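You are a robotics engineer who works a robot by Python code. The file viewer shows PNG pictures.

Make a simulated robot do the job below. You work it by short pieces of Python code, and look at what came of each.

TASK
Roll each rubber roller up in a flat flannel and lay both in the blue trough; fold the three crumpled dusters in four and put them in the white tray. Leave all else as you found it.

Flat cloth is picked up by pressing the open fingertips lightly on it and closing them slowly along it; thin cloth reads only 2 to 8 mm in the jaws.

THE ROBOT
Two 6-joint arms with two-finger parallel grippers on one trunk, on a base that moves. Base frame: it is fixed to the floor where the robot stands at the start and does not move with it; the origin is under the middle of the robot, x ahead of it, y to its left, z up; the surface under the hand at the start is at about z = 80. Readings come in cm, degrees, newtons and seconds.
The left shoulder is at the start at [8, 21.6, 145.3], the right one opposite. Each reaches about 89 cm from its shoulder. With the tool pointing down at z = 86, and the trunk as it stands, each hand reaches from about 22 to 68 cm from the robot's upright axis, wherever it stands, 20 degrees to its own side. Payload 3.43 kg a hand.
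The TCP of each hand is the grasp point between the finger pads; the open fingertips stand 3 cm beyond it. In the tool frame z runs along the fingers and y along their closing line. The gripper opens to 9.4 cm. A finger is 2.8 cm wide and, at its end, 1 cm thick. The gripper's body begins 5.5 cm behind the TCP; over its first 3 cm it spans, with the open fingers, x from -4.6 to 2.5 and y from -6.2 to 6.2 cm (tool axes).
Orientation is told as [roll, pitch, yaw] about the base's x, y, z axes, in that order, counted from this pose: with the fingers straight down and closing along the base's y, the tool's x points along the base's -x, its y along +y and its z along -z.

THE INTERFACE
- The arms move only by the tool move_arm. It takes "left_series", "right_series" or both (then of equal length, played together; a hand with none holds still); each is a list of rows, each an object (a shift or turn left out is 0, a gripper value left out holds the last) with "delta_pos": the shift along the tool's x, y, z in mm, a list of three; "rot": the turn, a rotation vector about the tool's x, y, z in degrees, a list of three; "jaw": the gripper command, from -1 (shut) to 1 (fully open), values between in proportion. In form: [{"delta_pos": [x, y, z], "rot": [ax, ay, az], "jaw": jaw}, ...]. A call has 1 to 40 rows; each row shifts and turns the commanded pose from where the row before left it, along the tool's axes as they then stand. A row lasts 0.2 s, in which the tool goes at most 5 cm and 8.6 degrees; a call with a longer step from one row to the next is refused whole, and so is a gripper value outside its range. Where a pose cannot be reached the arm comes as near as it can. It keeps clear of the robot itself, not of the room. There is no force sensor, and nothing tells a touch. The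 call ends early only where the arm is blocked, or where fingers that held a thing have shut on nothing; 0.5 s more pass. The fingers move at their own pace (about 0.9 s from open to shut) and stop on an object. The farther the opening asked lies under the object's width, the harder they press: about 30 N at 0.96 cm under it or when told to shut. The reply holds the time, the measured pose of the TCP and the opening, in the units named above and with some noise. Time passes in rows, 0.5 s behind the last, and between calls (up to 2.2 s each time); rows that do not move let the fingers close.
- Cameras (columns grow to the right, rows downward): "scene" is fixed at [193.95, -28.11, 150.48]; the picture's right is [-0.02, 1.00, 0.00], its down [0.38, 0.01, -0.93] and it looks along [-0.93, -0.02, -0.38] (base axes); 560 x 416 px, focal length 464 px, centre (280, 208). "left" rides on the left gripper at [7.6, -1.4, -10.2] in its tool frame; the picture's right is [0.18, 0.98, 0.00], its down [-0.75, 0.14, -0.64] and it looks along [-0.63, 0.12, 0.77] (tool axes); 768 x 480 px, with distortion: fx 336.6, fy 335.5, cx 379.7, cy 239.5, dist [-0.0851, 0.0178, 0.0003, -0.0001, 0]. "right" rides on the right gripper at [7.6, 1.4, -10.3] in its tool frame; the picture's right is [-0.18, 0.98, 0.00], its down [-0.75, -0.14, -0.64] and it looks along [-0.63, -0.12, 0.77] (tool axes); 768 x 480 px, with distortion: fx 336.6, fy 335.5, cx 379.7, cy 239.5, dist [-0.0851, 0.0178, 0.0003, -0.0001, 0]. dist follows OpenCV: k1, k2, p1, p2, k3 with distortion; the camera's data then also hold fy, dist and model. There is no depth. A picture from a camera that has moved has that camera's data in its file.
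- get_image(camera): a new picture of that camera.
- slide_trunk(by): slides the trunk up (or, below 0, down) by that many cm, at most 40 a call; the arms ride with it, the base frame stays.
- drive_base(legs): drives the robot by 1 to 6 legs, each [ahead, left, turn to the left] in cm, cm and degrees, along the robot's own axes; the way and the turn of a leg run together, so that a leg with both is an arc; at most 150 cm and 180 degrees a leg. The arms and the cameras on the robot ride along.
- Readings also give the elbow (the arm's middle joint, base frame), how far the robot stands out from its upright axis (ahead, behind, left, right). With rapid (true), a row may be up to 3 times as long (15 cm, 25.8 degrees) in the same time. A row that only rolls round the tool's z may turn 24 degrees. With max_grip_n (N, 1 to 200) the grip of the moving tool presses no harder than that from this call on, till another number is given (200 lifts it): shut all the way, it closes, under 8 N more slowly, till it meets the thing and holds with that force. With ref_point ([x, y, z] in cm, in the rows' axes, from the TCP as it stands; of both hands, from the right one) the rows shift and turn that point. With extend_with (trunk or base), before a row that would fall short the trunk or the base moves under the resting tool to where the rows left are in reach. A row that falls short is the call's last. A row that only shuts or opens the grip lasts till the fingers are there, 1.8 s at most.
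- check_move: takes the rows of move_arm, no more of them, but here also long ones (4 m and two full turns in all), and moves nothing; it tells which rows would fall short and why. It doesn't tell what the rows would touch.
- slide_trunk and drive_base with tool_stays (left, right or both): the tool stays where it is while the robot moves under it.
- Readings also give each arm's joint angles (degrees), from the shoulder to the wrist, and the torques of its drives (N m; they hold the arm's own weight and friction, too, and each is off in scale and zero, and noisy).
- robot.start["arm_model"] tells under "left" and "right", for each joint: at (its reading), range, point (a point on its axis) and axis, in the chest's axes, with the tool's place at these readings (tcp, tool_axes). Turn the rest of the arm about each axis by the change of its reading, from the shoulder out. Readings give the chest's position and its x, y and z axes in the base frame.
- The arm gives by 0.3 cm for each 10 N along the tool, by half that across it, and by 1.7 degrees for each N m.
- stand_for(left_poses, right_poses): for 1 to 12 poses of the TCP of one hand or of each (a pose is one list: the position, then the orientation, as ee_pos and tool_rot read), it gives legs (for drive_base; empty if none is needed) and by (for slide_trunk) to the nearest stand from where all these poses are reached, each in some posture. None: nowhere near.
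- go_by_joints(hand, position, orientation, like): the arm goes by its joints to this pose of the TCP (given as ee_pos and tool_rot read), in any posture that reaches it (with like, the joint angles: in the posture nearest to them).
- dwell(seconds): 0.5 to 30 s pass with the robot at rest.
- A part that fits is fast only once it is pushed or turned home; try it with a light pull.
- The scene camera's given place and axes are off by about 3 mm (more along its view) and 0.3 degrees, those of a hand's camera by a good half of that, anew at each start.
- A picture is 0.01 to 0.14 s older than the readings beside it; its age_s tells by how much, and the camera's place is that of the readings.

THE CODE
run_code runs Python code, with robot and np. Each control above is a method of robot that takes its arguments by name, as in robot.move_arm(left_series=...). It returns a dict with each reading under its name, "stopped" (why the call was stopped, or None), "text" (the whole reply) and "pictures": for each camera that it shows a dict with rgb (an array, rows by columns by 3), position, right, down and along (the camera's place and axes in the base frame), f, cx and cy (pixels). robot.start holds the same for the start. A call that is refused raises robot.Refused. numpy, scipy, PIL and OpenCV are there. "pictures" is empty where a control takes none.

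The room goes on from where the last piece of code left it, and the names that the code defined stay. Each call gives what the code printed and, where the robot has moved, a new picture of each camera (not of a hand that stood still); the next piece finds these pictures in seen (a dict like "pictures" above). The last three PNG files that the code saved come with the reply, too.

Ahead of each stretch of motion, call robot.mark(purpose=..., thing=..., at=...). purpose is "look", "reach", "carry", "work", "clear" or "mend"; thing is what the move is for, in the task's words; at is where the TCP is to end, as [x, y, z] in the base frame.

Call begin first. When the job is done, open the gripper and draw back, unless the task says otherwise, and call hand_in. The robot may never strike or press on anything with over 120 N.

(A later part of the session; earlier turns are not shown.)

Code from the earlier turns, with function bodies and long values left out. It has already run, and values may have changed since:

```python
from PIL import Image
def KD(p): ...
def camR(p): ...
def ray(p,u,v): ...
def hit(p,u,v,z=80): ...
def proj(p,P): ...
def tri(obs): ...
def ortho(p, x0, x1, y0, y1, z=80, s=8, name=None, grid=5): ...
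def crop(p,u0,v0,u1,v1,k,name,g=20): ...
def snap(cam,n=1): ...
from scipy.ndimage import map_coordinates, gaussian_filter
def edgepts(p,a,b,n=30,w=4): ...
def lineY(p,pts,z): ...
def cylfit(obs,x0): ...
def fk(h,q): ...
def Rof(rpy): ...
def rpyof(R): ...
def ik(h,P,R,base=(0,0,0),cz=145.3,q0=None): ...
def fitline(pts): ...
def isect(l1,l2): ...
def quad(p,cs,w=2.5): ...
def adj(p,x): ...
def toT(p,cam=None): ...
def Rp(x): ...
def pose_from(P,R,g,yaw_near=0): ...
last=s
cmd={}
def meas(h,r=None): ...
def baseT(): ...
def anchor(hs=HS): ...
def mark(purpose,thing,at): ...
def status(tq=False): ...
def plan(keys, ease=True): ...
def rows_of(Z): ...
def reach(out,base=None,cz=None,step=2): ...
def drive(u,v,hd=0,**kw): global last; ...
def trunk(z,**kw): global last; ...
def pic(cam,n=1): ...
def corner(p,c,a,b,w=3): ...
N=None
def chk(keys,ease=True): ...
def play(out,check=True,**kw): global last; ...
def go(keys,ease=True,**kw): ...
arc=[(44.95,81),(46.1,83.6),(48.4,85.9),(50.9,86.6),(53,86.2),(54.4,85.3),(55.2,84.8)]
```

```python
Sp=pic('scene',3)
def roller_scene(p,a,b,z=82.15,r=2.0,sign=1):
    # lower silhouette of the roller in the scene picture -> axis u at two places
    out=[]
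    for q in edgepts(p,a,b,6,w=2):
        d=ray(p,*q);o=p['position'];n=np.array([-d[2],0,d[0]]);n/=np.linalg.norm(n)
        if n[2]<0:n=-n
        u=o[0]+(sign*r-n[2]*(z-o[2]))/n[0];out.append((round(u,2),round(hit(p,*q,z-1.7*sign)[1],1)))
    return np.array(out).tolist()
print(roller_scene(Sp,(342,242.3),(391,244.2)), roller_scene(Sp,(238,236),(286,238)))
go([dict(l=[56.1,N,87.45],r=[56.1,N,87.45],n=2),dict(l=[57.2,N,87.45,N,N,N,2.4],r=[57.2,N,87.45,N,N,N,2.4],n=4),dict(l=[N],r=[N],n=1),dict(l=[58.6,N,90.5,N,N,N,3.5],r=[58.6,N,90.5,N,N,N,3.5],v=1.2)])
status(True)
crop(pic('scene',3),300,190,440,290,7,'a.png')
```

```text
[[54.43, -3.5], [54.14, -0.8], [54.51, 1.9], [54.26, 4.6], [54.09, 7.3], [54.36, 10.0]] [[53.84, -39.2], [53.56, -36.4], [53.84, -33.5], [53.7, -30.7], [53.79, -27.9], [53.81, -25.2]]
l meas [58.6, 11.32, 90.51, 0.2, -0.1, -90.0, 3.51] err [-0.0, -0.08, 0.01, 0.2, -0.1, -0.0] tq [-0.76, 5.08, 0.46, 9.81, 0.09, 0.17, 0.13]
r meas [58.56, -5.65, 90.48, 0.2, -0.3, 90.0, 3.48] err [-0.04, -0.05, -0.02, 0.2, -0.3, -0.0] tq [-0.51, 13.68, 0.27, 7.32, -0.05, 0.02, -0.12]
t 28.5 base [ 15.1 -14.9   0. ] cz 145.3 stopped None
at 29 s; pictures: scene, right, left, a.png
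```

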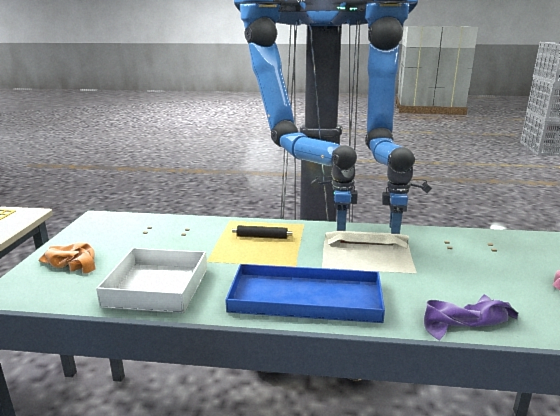

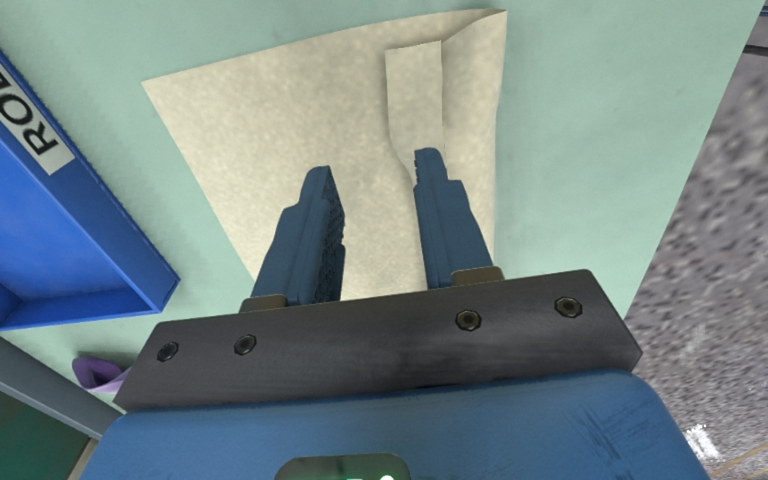

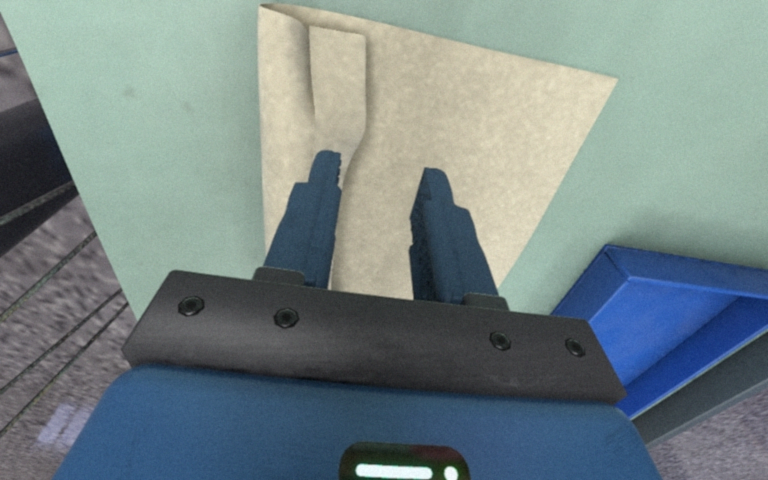

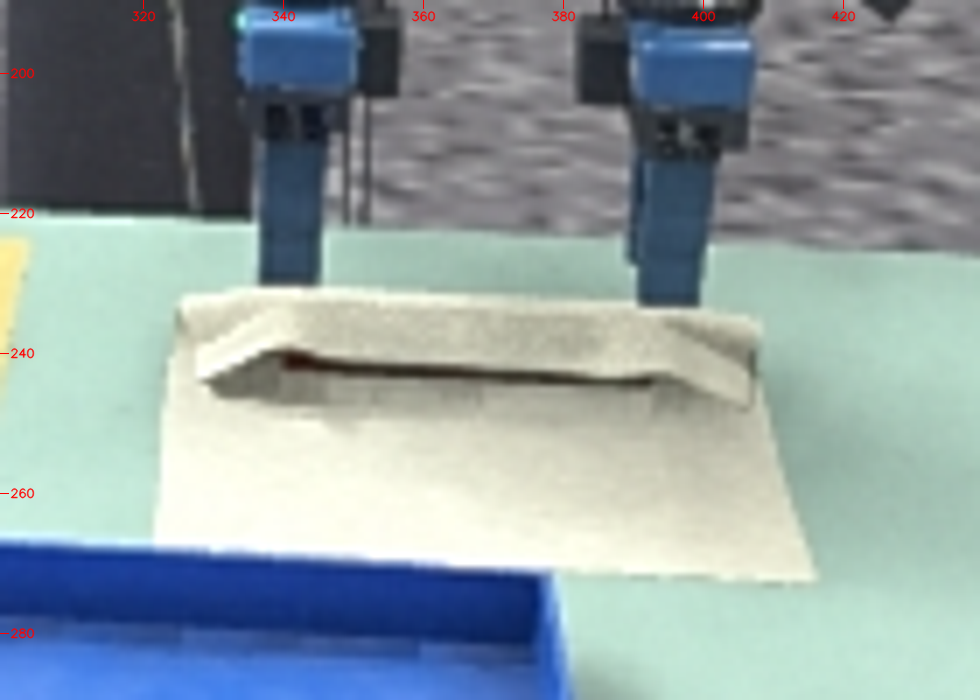

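```python
Lp=pic('left',2);Rq=pic('right',2)
def sil(p,a,b,side,zc=82.15,r=2.15,n=4,w=4):
    # silhouette of a cylinder along v: side=-1 the near (small u) outline, +1 the far one
    out=[]
    for q in edgepts(p,a,b,n,w):
        d=ray(p,*q);o=p['position'];nn=np.array([-d[2],0,d[0]]);nn/=np.linalg.norm(nn)
        if nn[0]<0:nn=-nn
        u=o[0]+(-side*r-nn[2]*(zc-o[2]))/nn[0];out.append((round(float(u),2),round(float(hit(p,*q,zc+side*r*nn[2])[1]),1)))
    return out
print(sil(Lp,(261,130),(267,245),-1),sil(Rq,(495,130),(494,255),-1))
a=crop(Lp,230,0,430,300,3,None);b=crop(Rq,340,0,540,300,3,None);Image.fromarray(np.hstack([a,b])).save('a.png')
```

```text
[(54.17, 10.2), (54.16, 8.1), (54.18, 5.7), (54.22, 3.0)] [(54.35, -4.7), (54.3, -2.4), (54.31, 0.2), (54.22, 3.3)]
at 29 s; pictures: a.png
```

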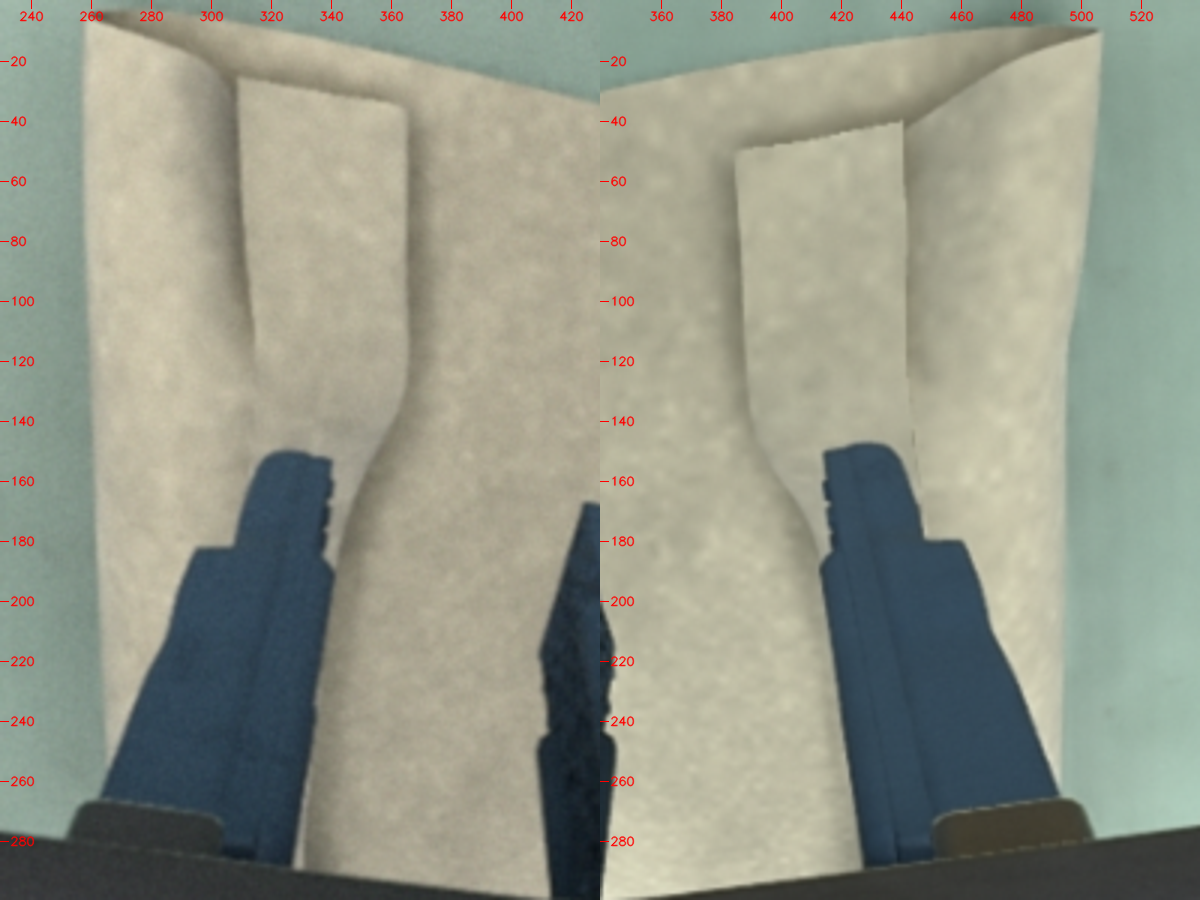

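```python
def stroke(u0,zc,rho,g=1.6,th0=22,th_end=22,press=.2,w=.85,rb=None,dz=0,ds=1.0):
    rb=rb or rho-.05;th1=np.arcsin(g/2/rho);t0=np.radians(th0);te=np.radians(th_end);pts=[];ph=0
    def cor(a,ta,tb):
        nonlocal ph
        for t in np.linspace(ta,tb,20): pts.append((u0+rb*(ph+t-ta)+rho*np.sin(t)-a,zc+rho*np.cos(t)))
        ph+=tb-ta
    cor(g/2+w,-t0,0);ph+=w/rho;cor(g/2,0,th1);cor(-g/2,-th1,0);ph+=w/rho;cor(-g/2-w,0,te)
    pts=np.array(pts);L=pts[-1,0]-pts[0,0];n=int(np.ceil(L/ds))
    x=np.r_[0,np.cumsum(np.r_[.5,np.ones(n-1),.6,.3])];x=pts[0,0]+x/x[-1]*L
    z=np.interp(x,pts[:,0],pts[:,1])+3-press+dz*(x-x[0])/L
    return list(zip(x,z)),u0+rb*ph
st,ue=stroke(54.35,82.15,2.15,dz=.15);print(np.round(st,2).tolist(),ue)
mark('reach','red roller in its flannel',[st[0][0],3,st[0][1]])
go([dict(l=[st[0][0],3,89,0,0,-90,1.6],r=[48,-25,90,0,0,90,3.2],v=4),dict(l=[st[0][0],3,st[0][1]+.6],r=[43.8,-40.5,88],n=4),dict(l=[st[0][0],3,st[0][1]],r=[43.4,-41.3,87],n=1)])
status(True)
```

```text
[[51.89, 86.94], [52.37, 87.03], [53.31, 87.12], [54.25, 87.14], [55.19, 87.15], [56.13, 87.11], [57.07, 87.07], [58.01, 87.19], [58.95, 87.21], [59.89, 87.22], [60.83, 87.2], [61.4, 87.14], [61.68, 87.09]] 59.22445370331207
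l meas [51.94, 2.9, 87.1, 0.1, -0.3, -90.0, 1.7] err [0.04, -0.1, 0.16, 0.1, -0.3, -0.0] tq [-1.22, 1.92, 0.77, 9.08, 0.05, 0.22, 0.12]
r meas [43.27, -41.38, 86.87, 0.2, -0.2, 90.0, 3.19] err [-0.13, -0.08, -0.13, 0.2, -0.2, -0.0] tq [-0.82, -0.03, 0.3, 7.82, -0.13, -0.04, -0.11]
t 31.5 base [ 15.  -14.9   0. ] cz 145.3 stopped None
at 32 s; pictures: scene, right, left
```

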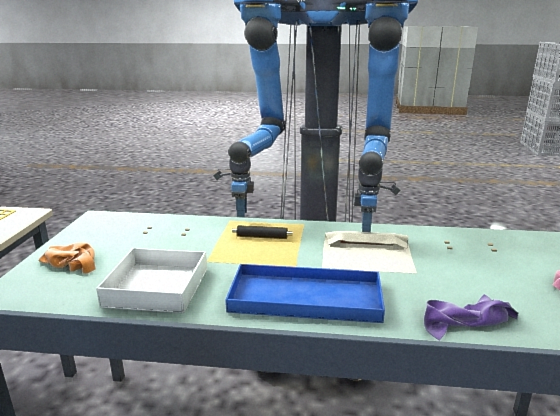

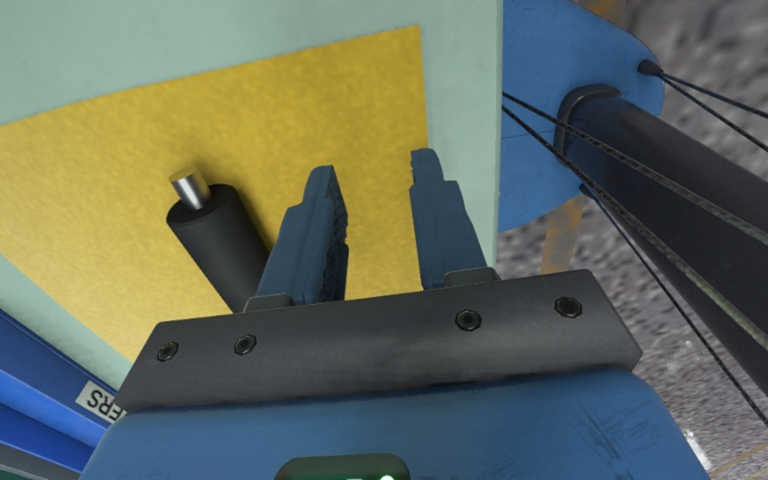

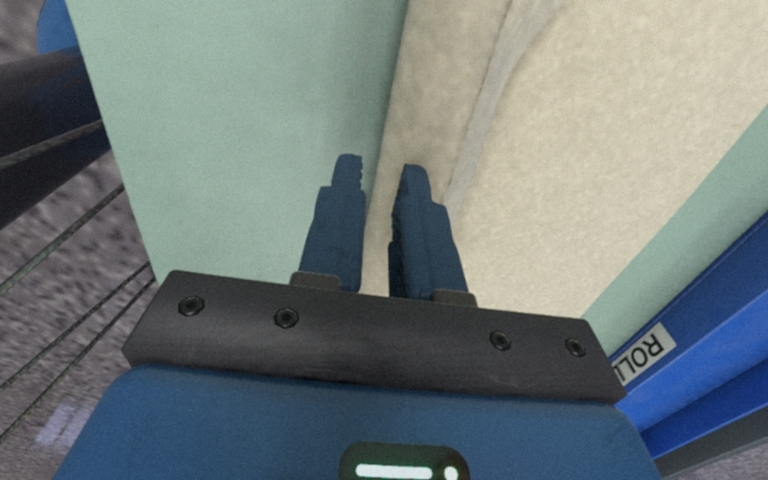

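```python
mark('work','roll the red roller up in the cream flannel',[st[-1][0],3,st[-1][1]])
go([dict(l=[u,N,z]) for u,z in st[1:]],ease=False)
status(True)
Lp=pic('left');crop(pic('scene',3),300,190,440,290,7,'a.png')
```

```text
l meas [61.65, 2.88, 87.12, 0.1, -0.2, -90.0, 1.7] err [-0.03, -0.12, 0.03, 0.1, -0.2, -0.0] tq [-0.76, 6.58, 0.52, 9.27, 0.01, 0.24, 0.08]
r meas [43.31, -41.36, 86.88, 0.1, -0.1, 90.0, 3.19] err [-0.09, -0.06, -0.12, 0.1, -0.1, -0.0] tq [-0.39, -0.21, 0.24, 7.55, -0.04, -0.02, -0.15]
t 35.3 base [ 15.  -14.9   0. ] cz 145.3 stopped None
at 35 s; pictures: scene, left, a.png
```

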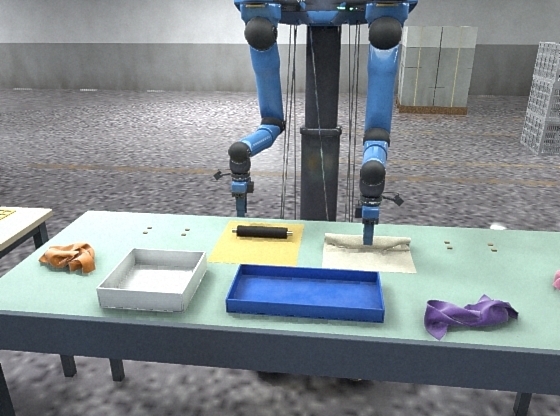

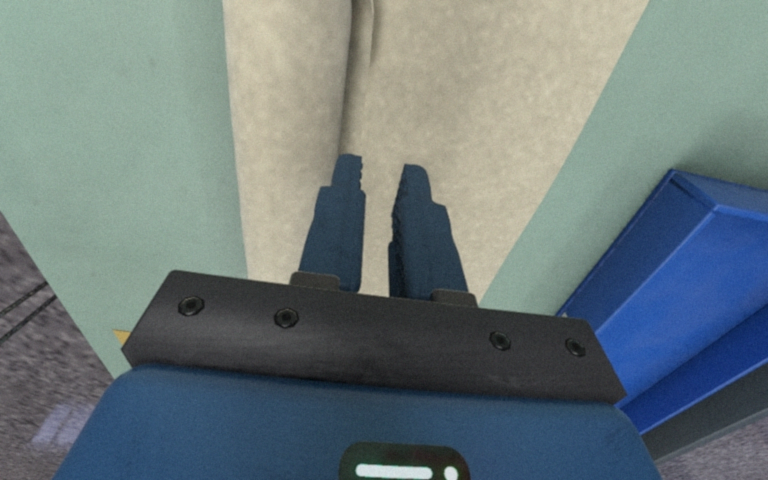

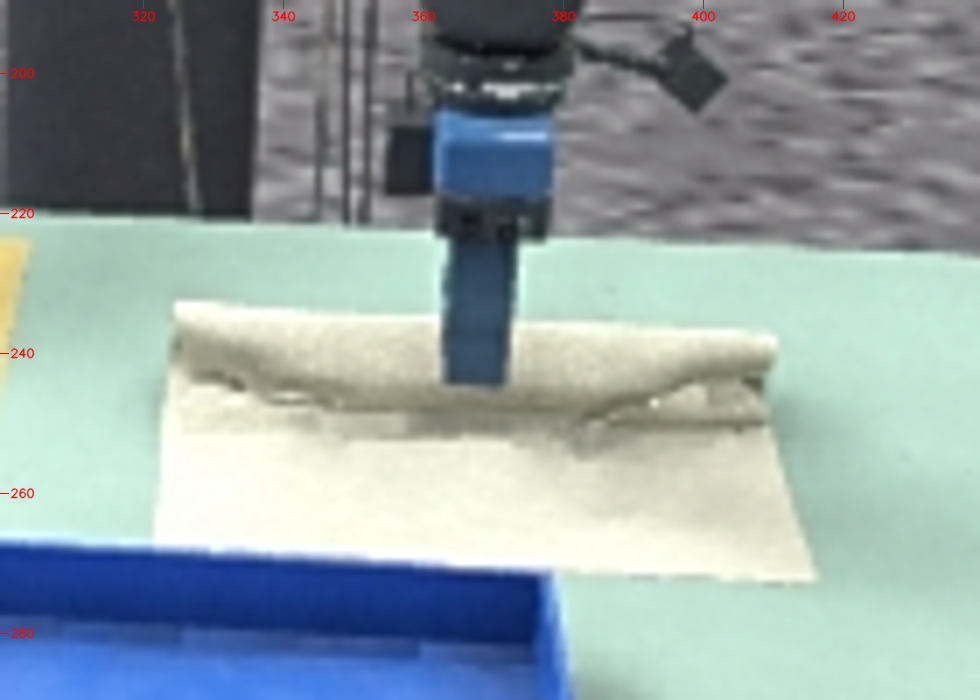

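```python
print(sil(Lp,(224,5),(247,275),-1,82.3,2.15),sil(Lp,(352,10),(340,140),1,82.3,2.15))
Sp=pic('scene',4)
print([hit(Lp,*q).round(1) for q in [(648,0),(480,305)]])
print(roller_scene(Sp,(335,233),(400,236.5),82.3,2.15,-1))
ortho(Lp,48,76,-12,18,80.2,25,'b.png',2)
```

```text
[(56.99, 7.9), (57.0, 5.0), (57.05, 1.3), (57.1, -3.8)] [(57.45, 8.8), (57.48, 7.4), (57.51, 5.9), (57.53, 4.2)]
[array([72.3, 12.1, 80. ]), array([72.4, -9.3, 80. ])]
[[57.62, -5.6], [57.95, -2.0], [58.09, 1.5], [57.88, 5.1], [57.53, 8.6], [57.84, 12.1]]
at 35 s; pictures: b.png
```

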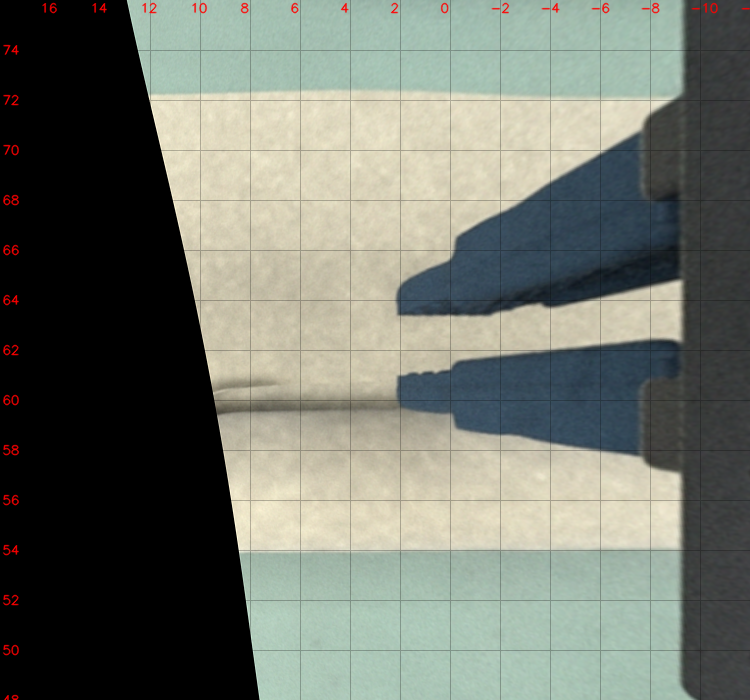

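```python
def do_stroke(h,v,st,g,lift=1.3):
    k=h[0];c=cmd[h];zt=max(z for u,z in st)+lift
    out=plan([{k:[c[0]+.1,N,zt],'n':2},{k:[st[0][0]+.3,v,zt,N,N,N,g],'v':3},{k:[st[0][0],v,st[0][1]],'n':2}])
    Z=out[h];ex=np.tile(Z[-1],(len(st)-1,1));ex[:,[0,2]]=st[1:]
    play({h:np.vstack([Z,ex])})
st,ue=stroke(57.25,82.25,2.15,g=2.2,th0=25,th_end=18,press=.42,dz=.1);print(np.round(st,2).tolist(),ue)
mark('work','roll the red roller up in the cream flannel',[st[-1][0],3,st[-1][1]])
do_stroke('left',3,st,2.2)
status(True)
Lp=pic('left');crop(pic('scene',3),300,190,440,290,7,'a.png')
```

```text
[[54.39, 86.78], [54.87, 86.88], [55.83, 86.98], [56.8, 87.0], [57.76, 87.01], [58.72, 86.98], [59.68, 86.84], [60.64, 86.86], [61.61, 87.01], [62.57, 87.05], [63.53, 87.06], [64.49, 87.06], [65.07, 87.01], [65.36, 86.97]] 62.742226650743255
l meas [65.35, 2.88, 86.98, 0.1, -0.2, -90.0, 2.19] err [-0.01, -0.12, 0.01, 0.1, -0.2, -0.0] tq [-0.4, 6.53, 0.66, 10.14, -0.04, 0.15, 0.1]
r meas [43.31, -41.36, 86.89, 0.1, -0.2, 90.0, 3.19] err [-0.09, -0.06, -0.11, 0.1, -0.2, -0.0] tq [-0.32, -0.2, 0.33, 7.42, -0.05, 0.01, -0.15]
t 39.6 base [ 15.  -14.9   0. ] cz 145.3 stopped None
at 40 s; pictures: scene, left, a.png
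```

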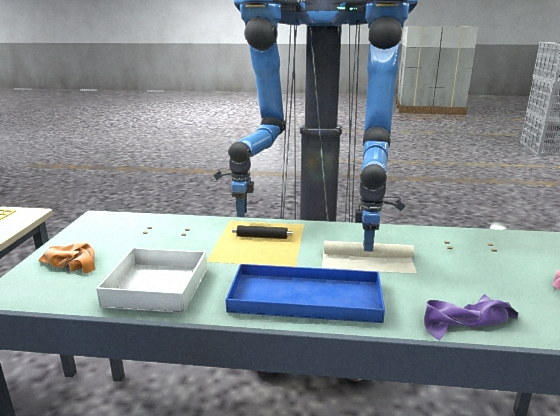

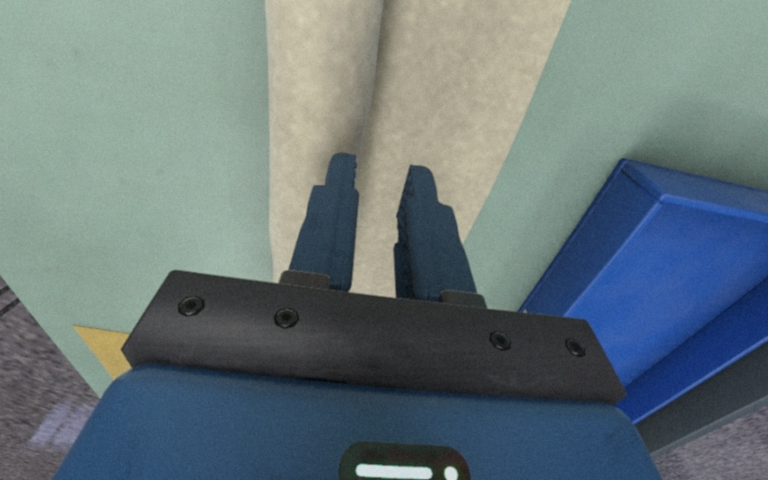

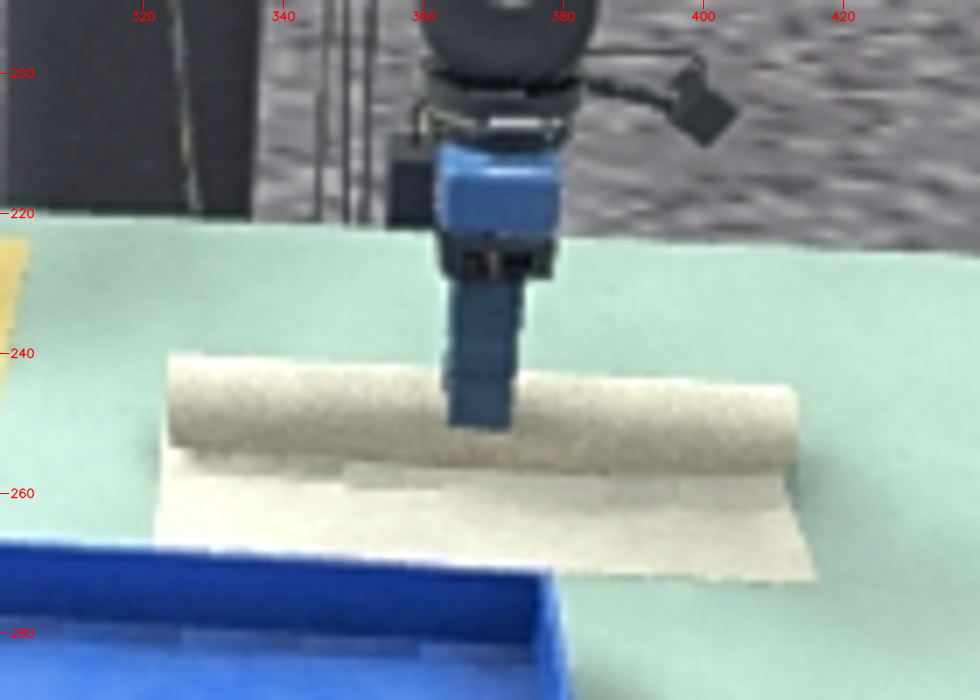

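```python
a=sil(Lp,(266,5),(273,275),-1,82.25,2.2);b=sil(Lp,(383,5),(365,140),1,82.25,2.2);print(a,b,[hit(Lp,*q).round(1) for q in [(571,0),(466,242)]])
u0=(np.mean([x[0] for x in a])+np.mean([x[0] for x in b]))/2;print(u0)
st,ue=stroke(u0,82.25,2.2,g=2.2,th0=25,th_end=18,press=.42,dz=.05);print(ue)
mark('work','roll the red roller up in the cream flannel',[st[-1][0],3,st[-1][1]])
do_stroke('left',3,st,2.2)
status(True)
Lp=pic('left');crop(pic('scene',3),300,190,440,290,7,'a.png')
```

```text
[(62.32, 8.1), (62.41, 5.2), (62.4, 1.5), (62.43, -3.6)] [(62.19, 9.2), (62.29, 7.8), (62.38, 6.3), (62.24, 4.6)] [array([72.5, 11.3, 80. ]), array([72.5, -2.9, 80. ])]
62.332499999999996
67.85889526490507
l meas [70.54, 2.87, 87.22, 0.1, -0.1, -90.0, 2.19] err [0.05, -0.13, 0.25, 0.1, -0.1, -0.0] tq [-0.58, 7.71, 0.63, 7.71, 0.15, 0.18, 0.05]
r meas [43.29, -41.36, 86.89, 0.1, -0.2, 90.0, 3.19] err [-0.11, -0.06, -0.11, 0.1, -0.2, -0.0] tq [-0.34, -0.15, 0.39, 7.47, -0.05, 0.0, -0.14]
t 44.1 base [ 15.  -14.9   0. ] cz 145.3 stopped None
at 44 s; pictures: scene, left, a.png
```

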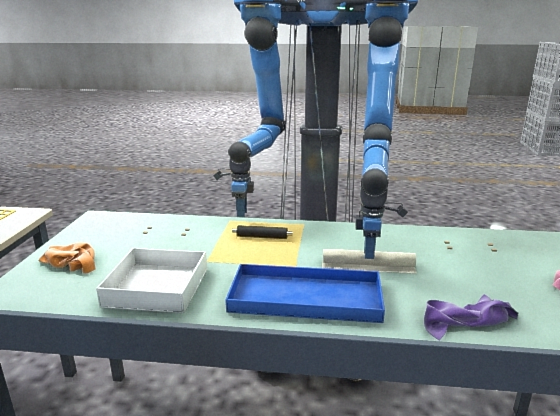

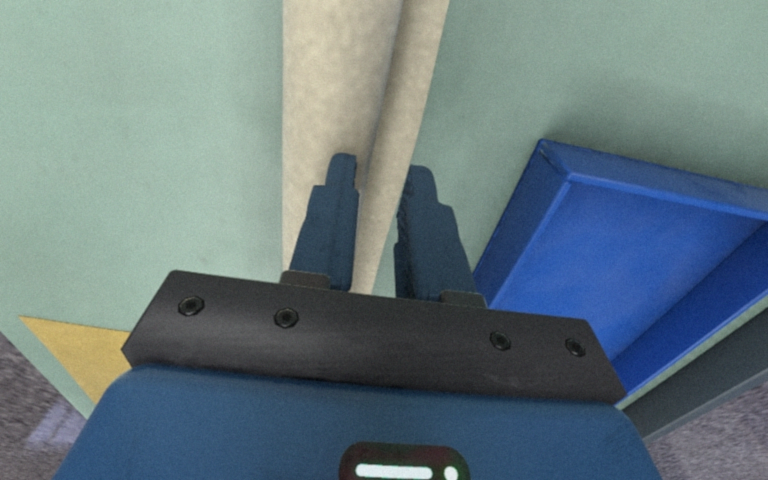

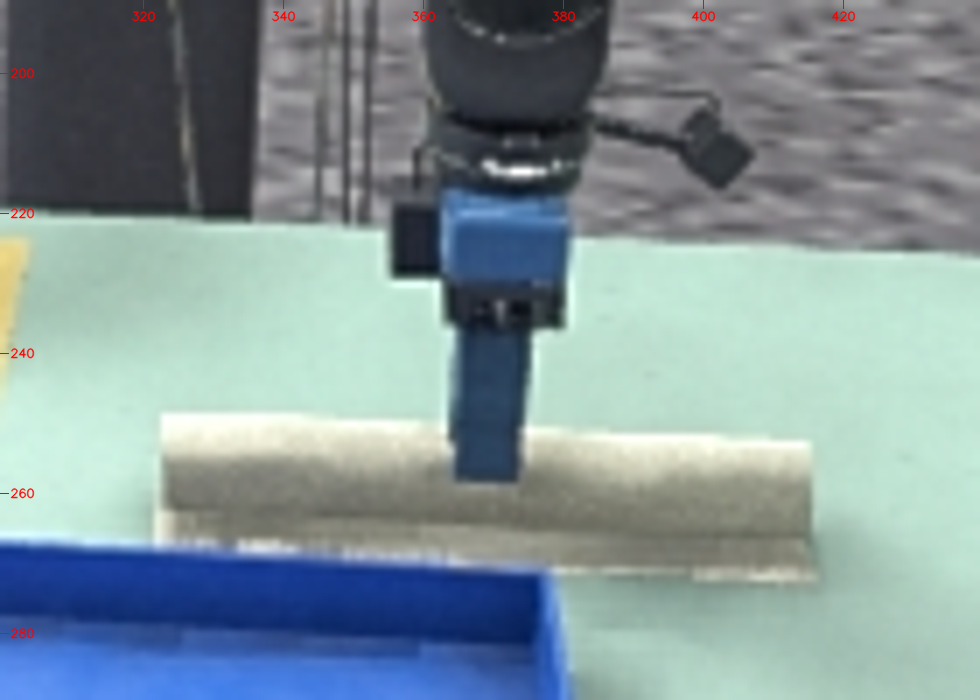

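```python
a=sil(Lp,(283,5),(283,268),-1,82.3,2.25);b=sil(Lp,(403,5),(374,140),1,82.3,2.25);print(a,b,[hit(Lp,*q).round(1) for q in [(449,0),(372,294)]])
u0=(np.mean([x[0] for x in a])+np.mean([x[0] for x in b]))/2;print(u0)
st,ue=stroke(u0,82.3,2.25,g=1.2,th0=15,th_end=5,press=.42,dz=0);print(ue)
mark('work','roll the red roller up in the cream flannel',[st[-1][0],3,st[-1][1]])
do_stroke('left',3,st,1.2)
status(True)
Lp=pic('left');crop(pic('scene',3),300,190,440,290,7,'a.png')
```

```text
[(68.15, 8.2), (68.21, 5.3), (68.24, 1.7), (68.26, -3.2)] [(68.04, 9.3), (68.02, 7.9), (67.98, 6.4), (68.0, 4.6)] [array([72.5, 10.1, 80. ]), array([72.4, -9.5, 80. ])]
68.11250000000001
71.73037139476672
l meas [73.36, 2.84, 87.33, 0.1, 0.0, -90.0, 1.22] err [-0.02, -0.16, 0.21, 0.1, 0.0, 0.0] tq [-1.43, 8.79, 0.47, 7.55, 0.13, 0.46, 0.14]
r meas [43.26, -41.38, 86.88, 0.1, -0.2, 90.0, 3.19] err [-0.14, -0.08, -0.12, 0.1, -0.2, -0.0] tq [-0.33, -0.13, 0.33, 7.55, -0.04, -0.02, -0.15]
t 47.7 base [ 15.  -14.9   0. ] cz 145.3 stopped None
at 48 s; pictures: scene, left, a.png
```

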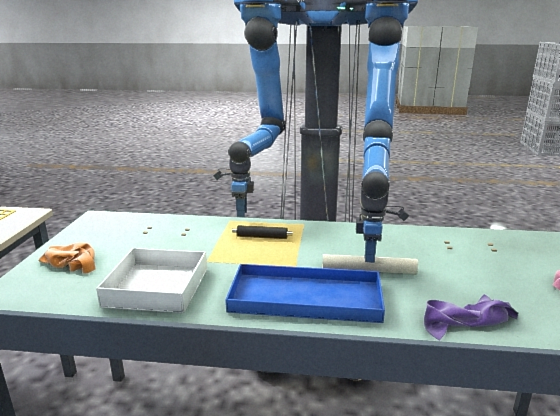

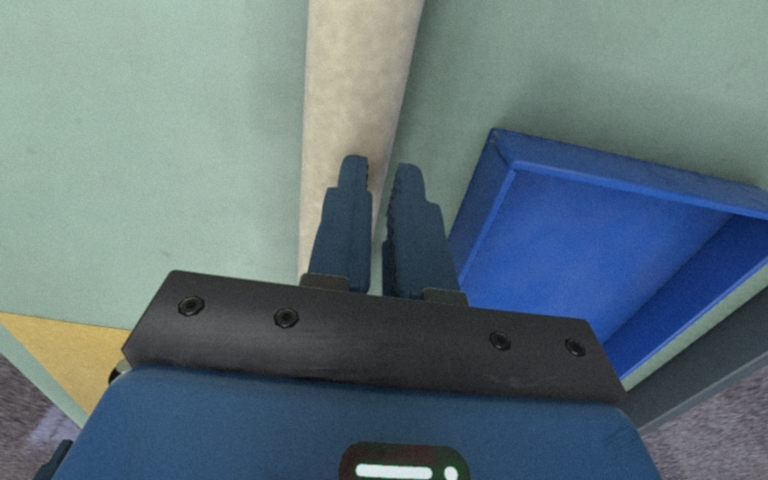

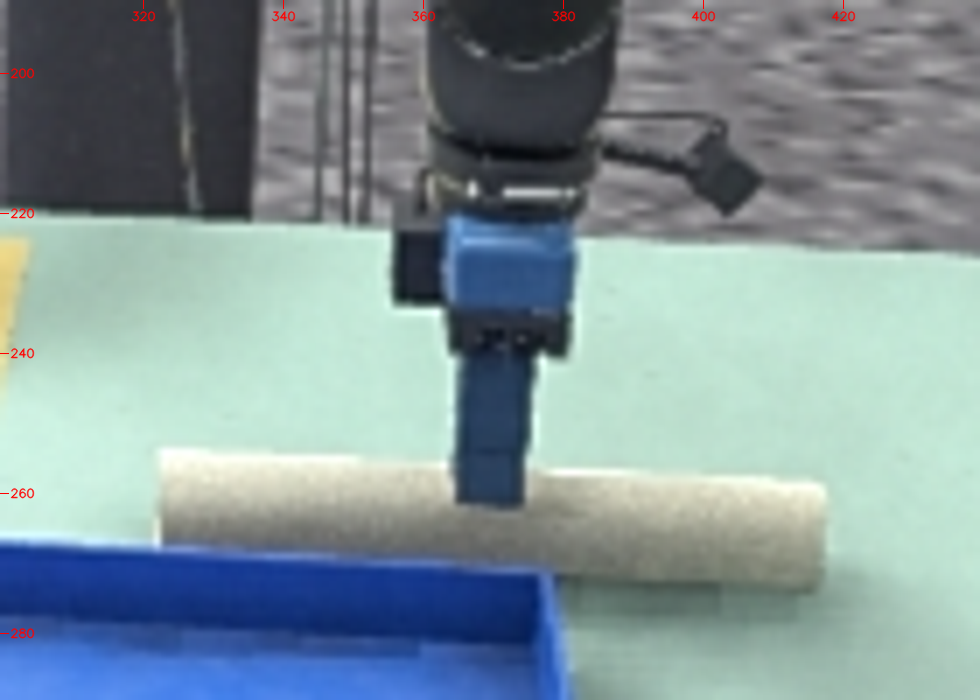

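```python
Rq=pic('right',2)
print('black',sil(Rq,(170,226),(235,308),1,82.1,2.0),sil(Rq,(238,193),(268,248),-1,82.1,2.0),hit(Rq,184,174,82.1),[hit(Rq,*q).round(2) for q in edgepts(Rq,(419,28),(427,140),3)])
mark('reach','yellow flannel hem',[43.5,-24.7,83])
go([dict(l=[72.5,2,90,N,N,N,2],n=2),dict(l=[50,-21,90,0,0,-90,3.2],v=4.2),dict(l=[43.5,-24.7,86],r=[43.5,-41.3,86,0,0,90,3.2],v=3),dict(l=[43.5,-24.7,83.6],r=[43.5,-41.3,83.6],v=1.5),dict(l=[N,N,82.95],r=[N,N,82.95],n=2)])
status(True)
```

```text
black [(53.36, -40.4), (53.36, -38.6), (53.34, -36.6), (53.29, -34.4)] [(53.37, -40.5), (53.38, -39.4), (53.29, -38.2), (53.39, -36.9)] [ 53.30521802 -43.0073332   82.1       ] [array([ 40.59, -46.49,  80.  ]), array([ 40.66, -44.4 ,  80.  ]), array([ 40.77, -41.99,  80.  ])]
l meas [43.52, -24.65, 83.17, 0.1, -0.1, -90.4, 3.21] err [0.02, 0.05, 0.22, 0.1, -0.1, -0.4] tq [-1.65, 5.14, 0.7, 8.36, 0.17, 0.28, 0.15]
r meas [43.41, -41.36, 83.1, -0.0, -0.1, 90.0, 3.21] err [-0.09, -0.06, 0.15, -0.0, -0.1, 0.0] tq [-0.59, -0.65, 0.37, 5.41, 0.05, 0.08, -0.14]
t 51.6 base [ 14.9 -14.8   0. ] cz 145.3 stopped None
at 52 s; pictures: scene, right, left
```

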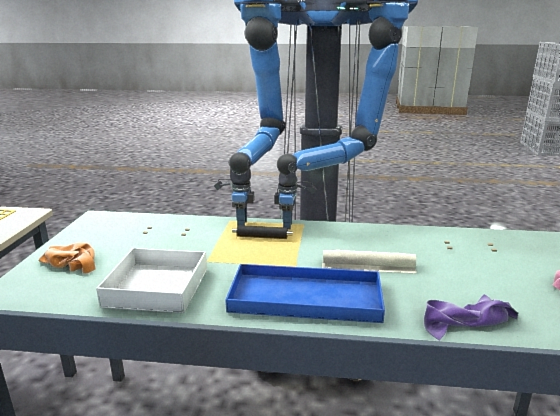

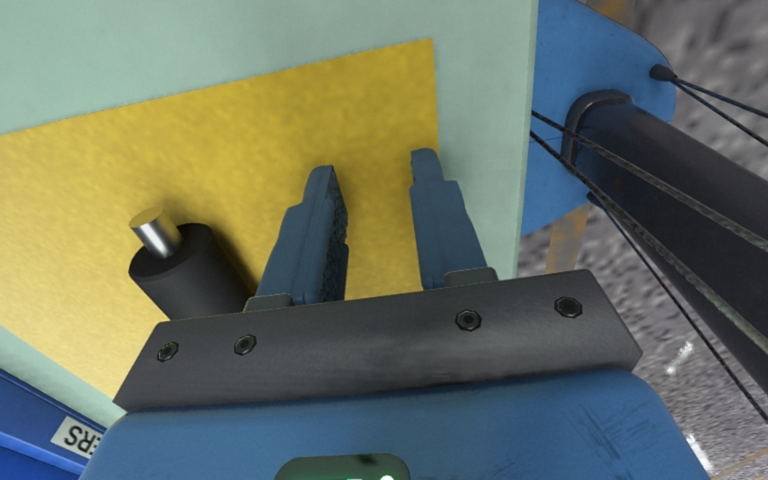

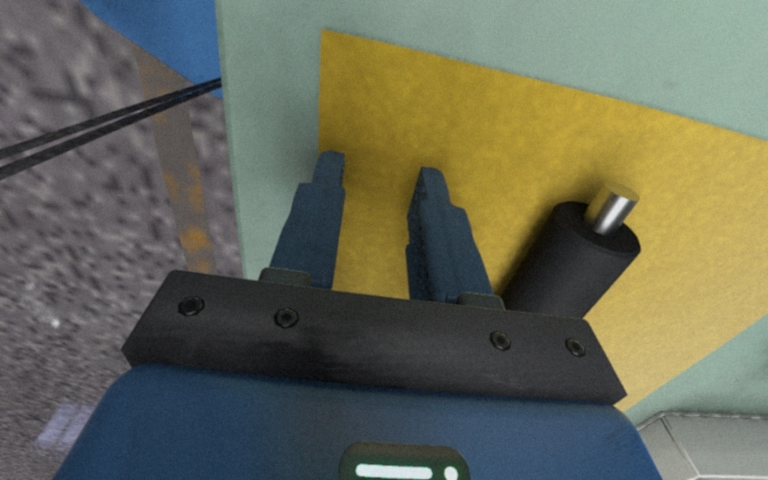

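```python
mark('work','yellow flannel over the black roller',[56.4,-24.7,87.5])
go([dict(l=[44.85,N,N,N,N,N,0],r=[44.85,N,82.9,N,N,N,0],n=9),dict(n=2,l=[N],r=[N])],ease=False)
status()
assert min(last['left_finger_gap'],last['right_finger_gap'])>.12
arc=[(45.05,81),(46.3,83.7),(48.65,86.1),(51.25,86.8),(53.4,86.4),(54.9,85.4),(55.7,84.8),(56.4,84.45)]
go([dict(l=[u,N,z+3],r=[u,N,z+3],v=1.8) for u,z in arc]+[dict(l=[57.5,N,87.45,N,N,N,2.4],r=[57.5,N,87.45,N,N,N,2.4],n=4),dict(l=[N],r=[N],n=1),dict(l=[58.6,N,90.3,N,N,N,3.0],r=[58.6,N,90.3,N,N,N,3.0],v=1.2)])
status(True)
crop(pic('scene',3),195,190,435,290,6,'a.png')
```

```text
l meas [44.84, -24.66, 83.17, 0.3, 0.2, -90.3, 0.19] err [-0.01, 0.04, 0.22, 0.3, 0.2, -0.3]
r meas [44.71, -41.3, 83.09, -0.1, 0.0, 90.0, 0.19] err [-0.14, -0.0, 0.19, -0.1, 0.0, 0.0]
t 53.9 base [ 14.9 -14.8   0. ] cz 145.3 stopped None
l meas [58.63, -24.72, 90.41, 0.1, 0.1, -90.3, 3.0] err [0.03, -0.02, 0.11, 0.1, 0.1, -0.3] tq [-0.97, 9.4, 0.33, 9.4, 0.08, 0.17, 0.07]
r meas [58.5, -41.4, 90.15, -0.1, -0.2, 90.0, 3.0] err [-0.1, -0.1, -0.15, -0.1, -0.2, 0.0] tq [-0.35, 8.08, 0.33, 7.35, -0.04, 0.07, -0.15]
t 58.9 base [ 15.1 -14.9   0. ] cz 145.3 stopped None
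at 59 s; pictures: scene, right, left, a.png
```

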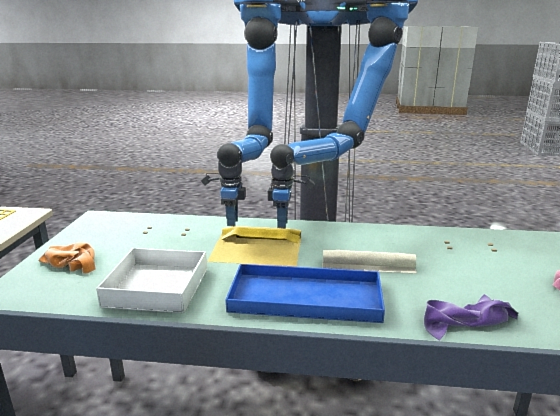

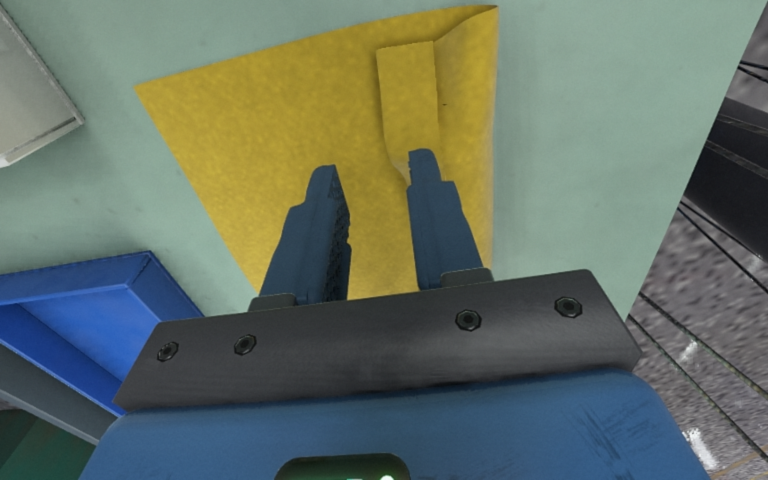

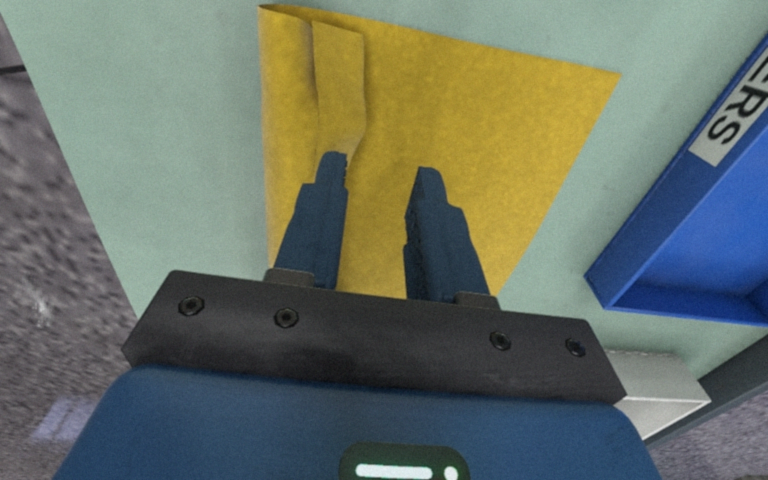

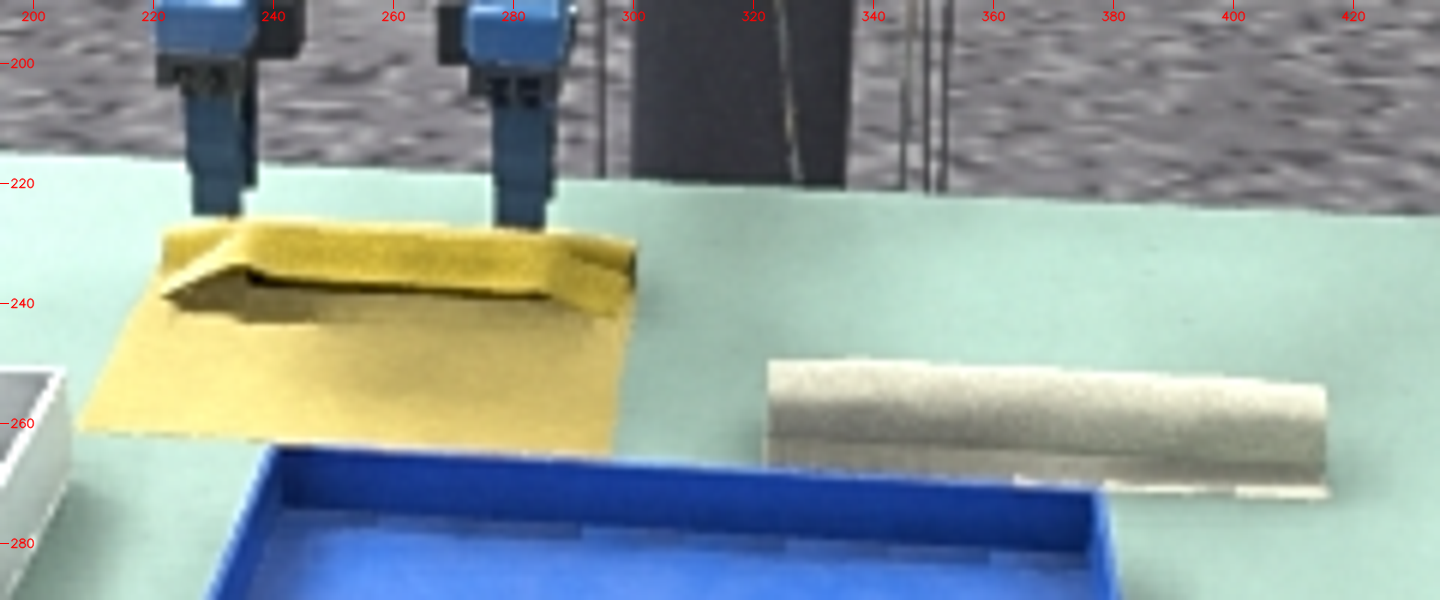

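```python
Lp=pic('left',2);Rq=pic('right',2)
a=sil(Lp,(263,130),(269,245),-1);b=sil(Rq,(493,130),(492,255),-1);print(a,b)
u0=np.mean([x[0] for x in a+b])+.12;print(u0)
st,ue=stroke(u0,82.15,2.15,g=2.2,th0=25,th_end=18,press=.42,dz=.1);print(ue)
mark('reach','black roller in its flannel',[st[0][0],-33,st[0][1]])
out=plan([dict(r=[st[0][0]+.3,-34,88.8,0,0,90,2.2],l=[63,-10,90.3,0,0,-90,5],v=4),dict(r=[st[0][0],-33,st[0][1]+.5],l=[67.5,1,90.3,N,N,N,7],n=3),dict(r=[st[0][0],-33,st[0][1]],l=[68.4,3,90],n=1)])
play(out)
mark('work','roll the black roller up in the yellow flannel',[st[-1][0],-33,st[-1][1]])
go([dict(r=[u,N,z]) for u,z in st[1:]],ease=False)
status(True)
Rq=pic('right');crop(pic('scene',3),195,190,435,290,6,'a.png')
```

```text
[(54.31, -25.8), (54.36, -27.8), (54.38, -30.2), (54.38, -32.9)] [(54.5, -40.6), (54.43, -38.4), (54.38, -35.8), (54.36, -32.8)]
54.5075
59.999726650743256
l meas [68.59, 2.89, 90.24, 0.0, 0.0, -90.3, 6.99] err [0.19, -0.11, 0.24, 0.0, 0.0, -0.3] tq [-0.66, 8.52, 0.58, 9.99, 0.07, 0.15, 0.08]
r meas [62.61, -32.96, 87.06, 0.3, -0.1, 90.0, 2.19] err [-0.0, 0.04, 0.19, 0.3, -0.1, -0.0] tq [-0.09, 6.58, 0.25, 4.89, -0.38, -0.06, -0.17]
t 65.4 base [ 15.  -14.8   0. ] cz 145.3 stopped None
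at 65 s; pictures: scene, right, left, a.png
```

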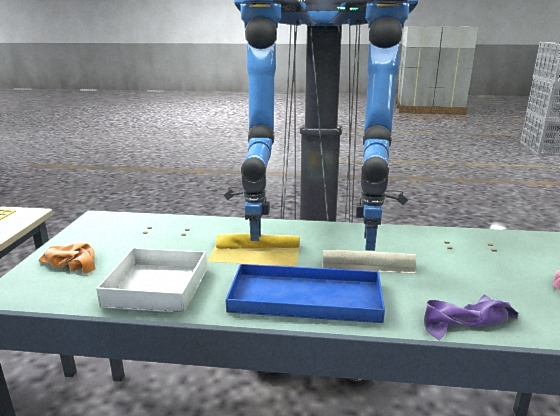

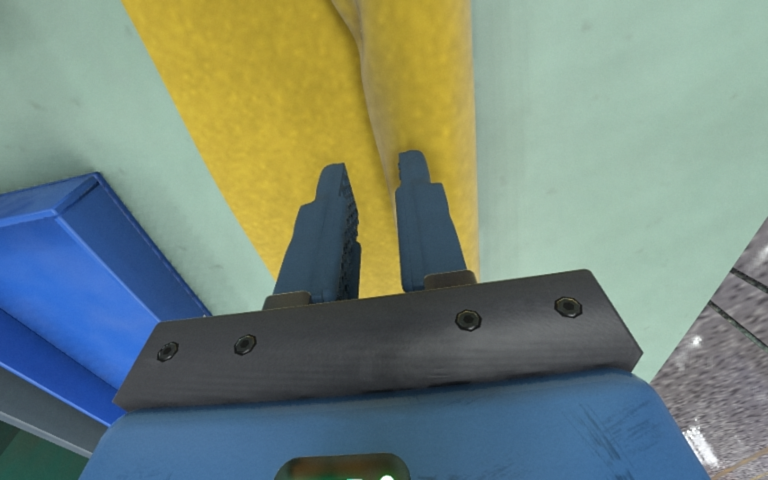

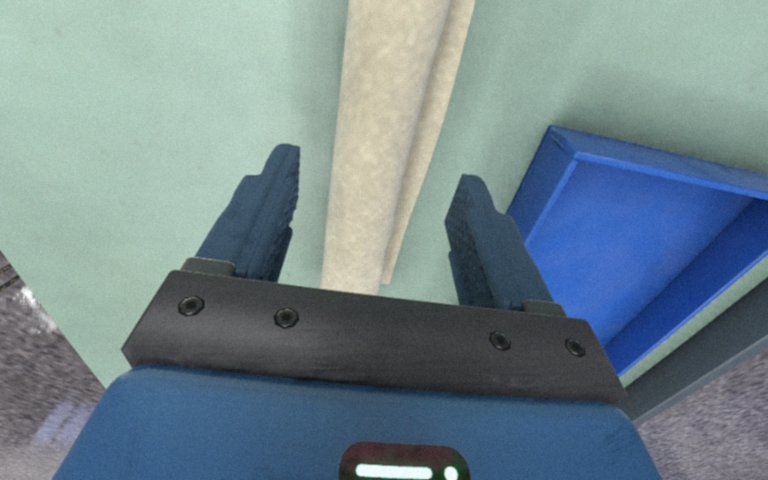

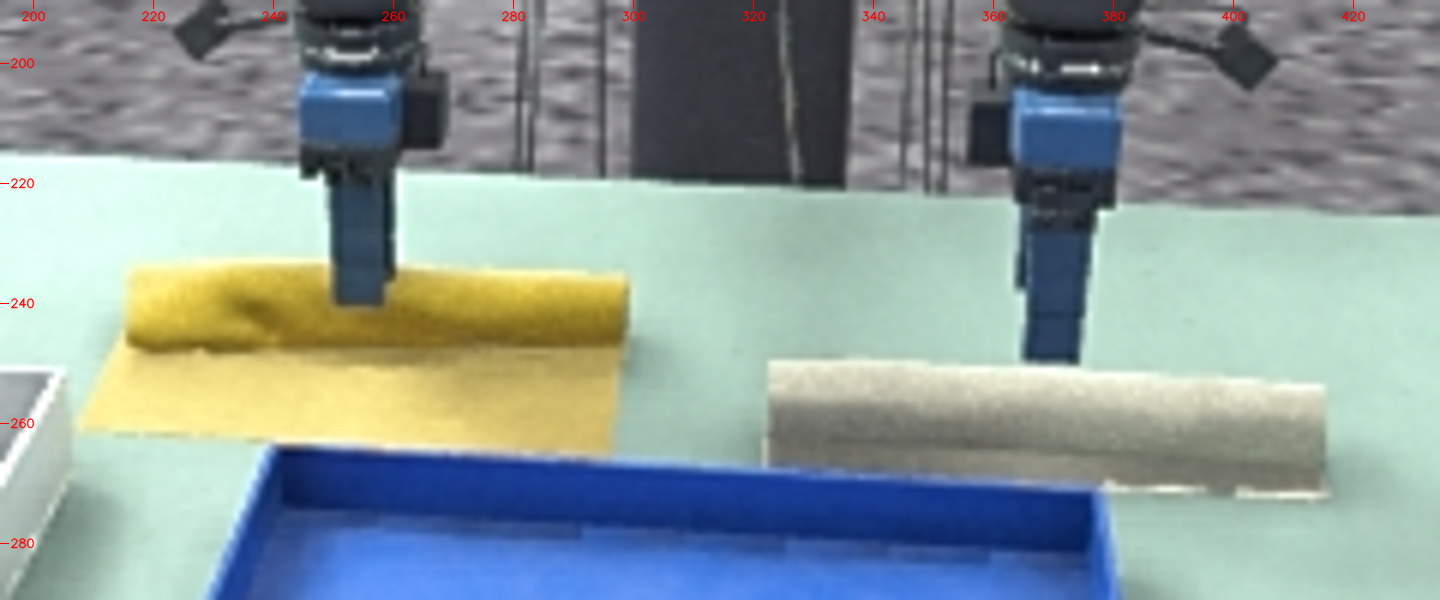

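```python
def auto_sil(p,uc,vs,zc=82.25,r=2.2,side=-1,span=2.0):
    # strongest colour edge near the expected outline
    out=[];o=p['position'];im=gaussian_filter(p['rgb'].astype(float),(1,1,0))
    for v in vs:
        us=np.arange(uc-span,uc+span,.04);P=[]
        for u in us:
            d=np.array([u-o[0],zc-o[2]]);D=np.linalg.norm(d);a=np.arctan2(d[1],d[0])+side*np.arcsin(r/D);L=np.sqrt(D*D-r*r)
            P.append([o[0]+L*np.cos(a),v,o[2]+L*np.sin(a)])
        uv=proj(p,np.array(P));c=np.stack([map_coordinates(im[...,k],[uv[:,1],uv[:,0]],order=1) for k in range(3)],-1)
        f=c[:,0]-c[:,1];g=np.abs(np.gradient(f));out.append(round(float(us[np.argmax(g)]),2))
    return out
print(auto_sil(Rq,60,[-38,-36,-34,-31,-28]))
go([dict(r=[62.7,N,88.4],n=2),dict(r=[57.3,N,88.3],v=3)])
Rq=pic('right');print(auto_sil(Rq,59.5,[-39,-38,-37,-36]));status()
```

```text
[60.32, 60.28, 60.28, 61.84, 61.32]
[59.98, 59.94, 59.9, 59.9]
l meas [68.68, 2.84, 90.21, 0.1, 0.1, -90.3, 6.99] err [0.28, -0.16, 0.21, 0.1, 0.1, -0.3]
r meas [57.28, -33.03, 88.18, 0.2, -0.2, 90.0, 2.19] err [-0.02, -0.03, -0.12, 0.2, -0.2, -0.0]
t 66.7 base [ 15.1 -14.9   0. ] cz 145.3 stopped None
at 67 s; pictures: scene, right
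```

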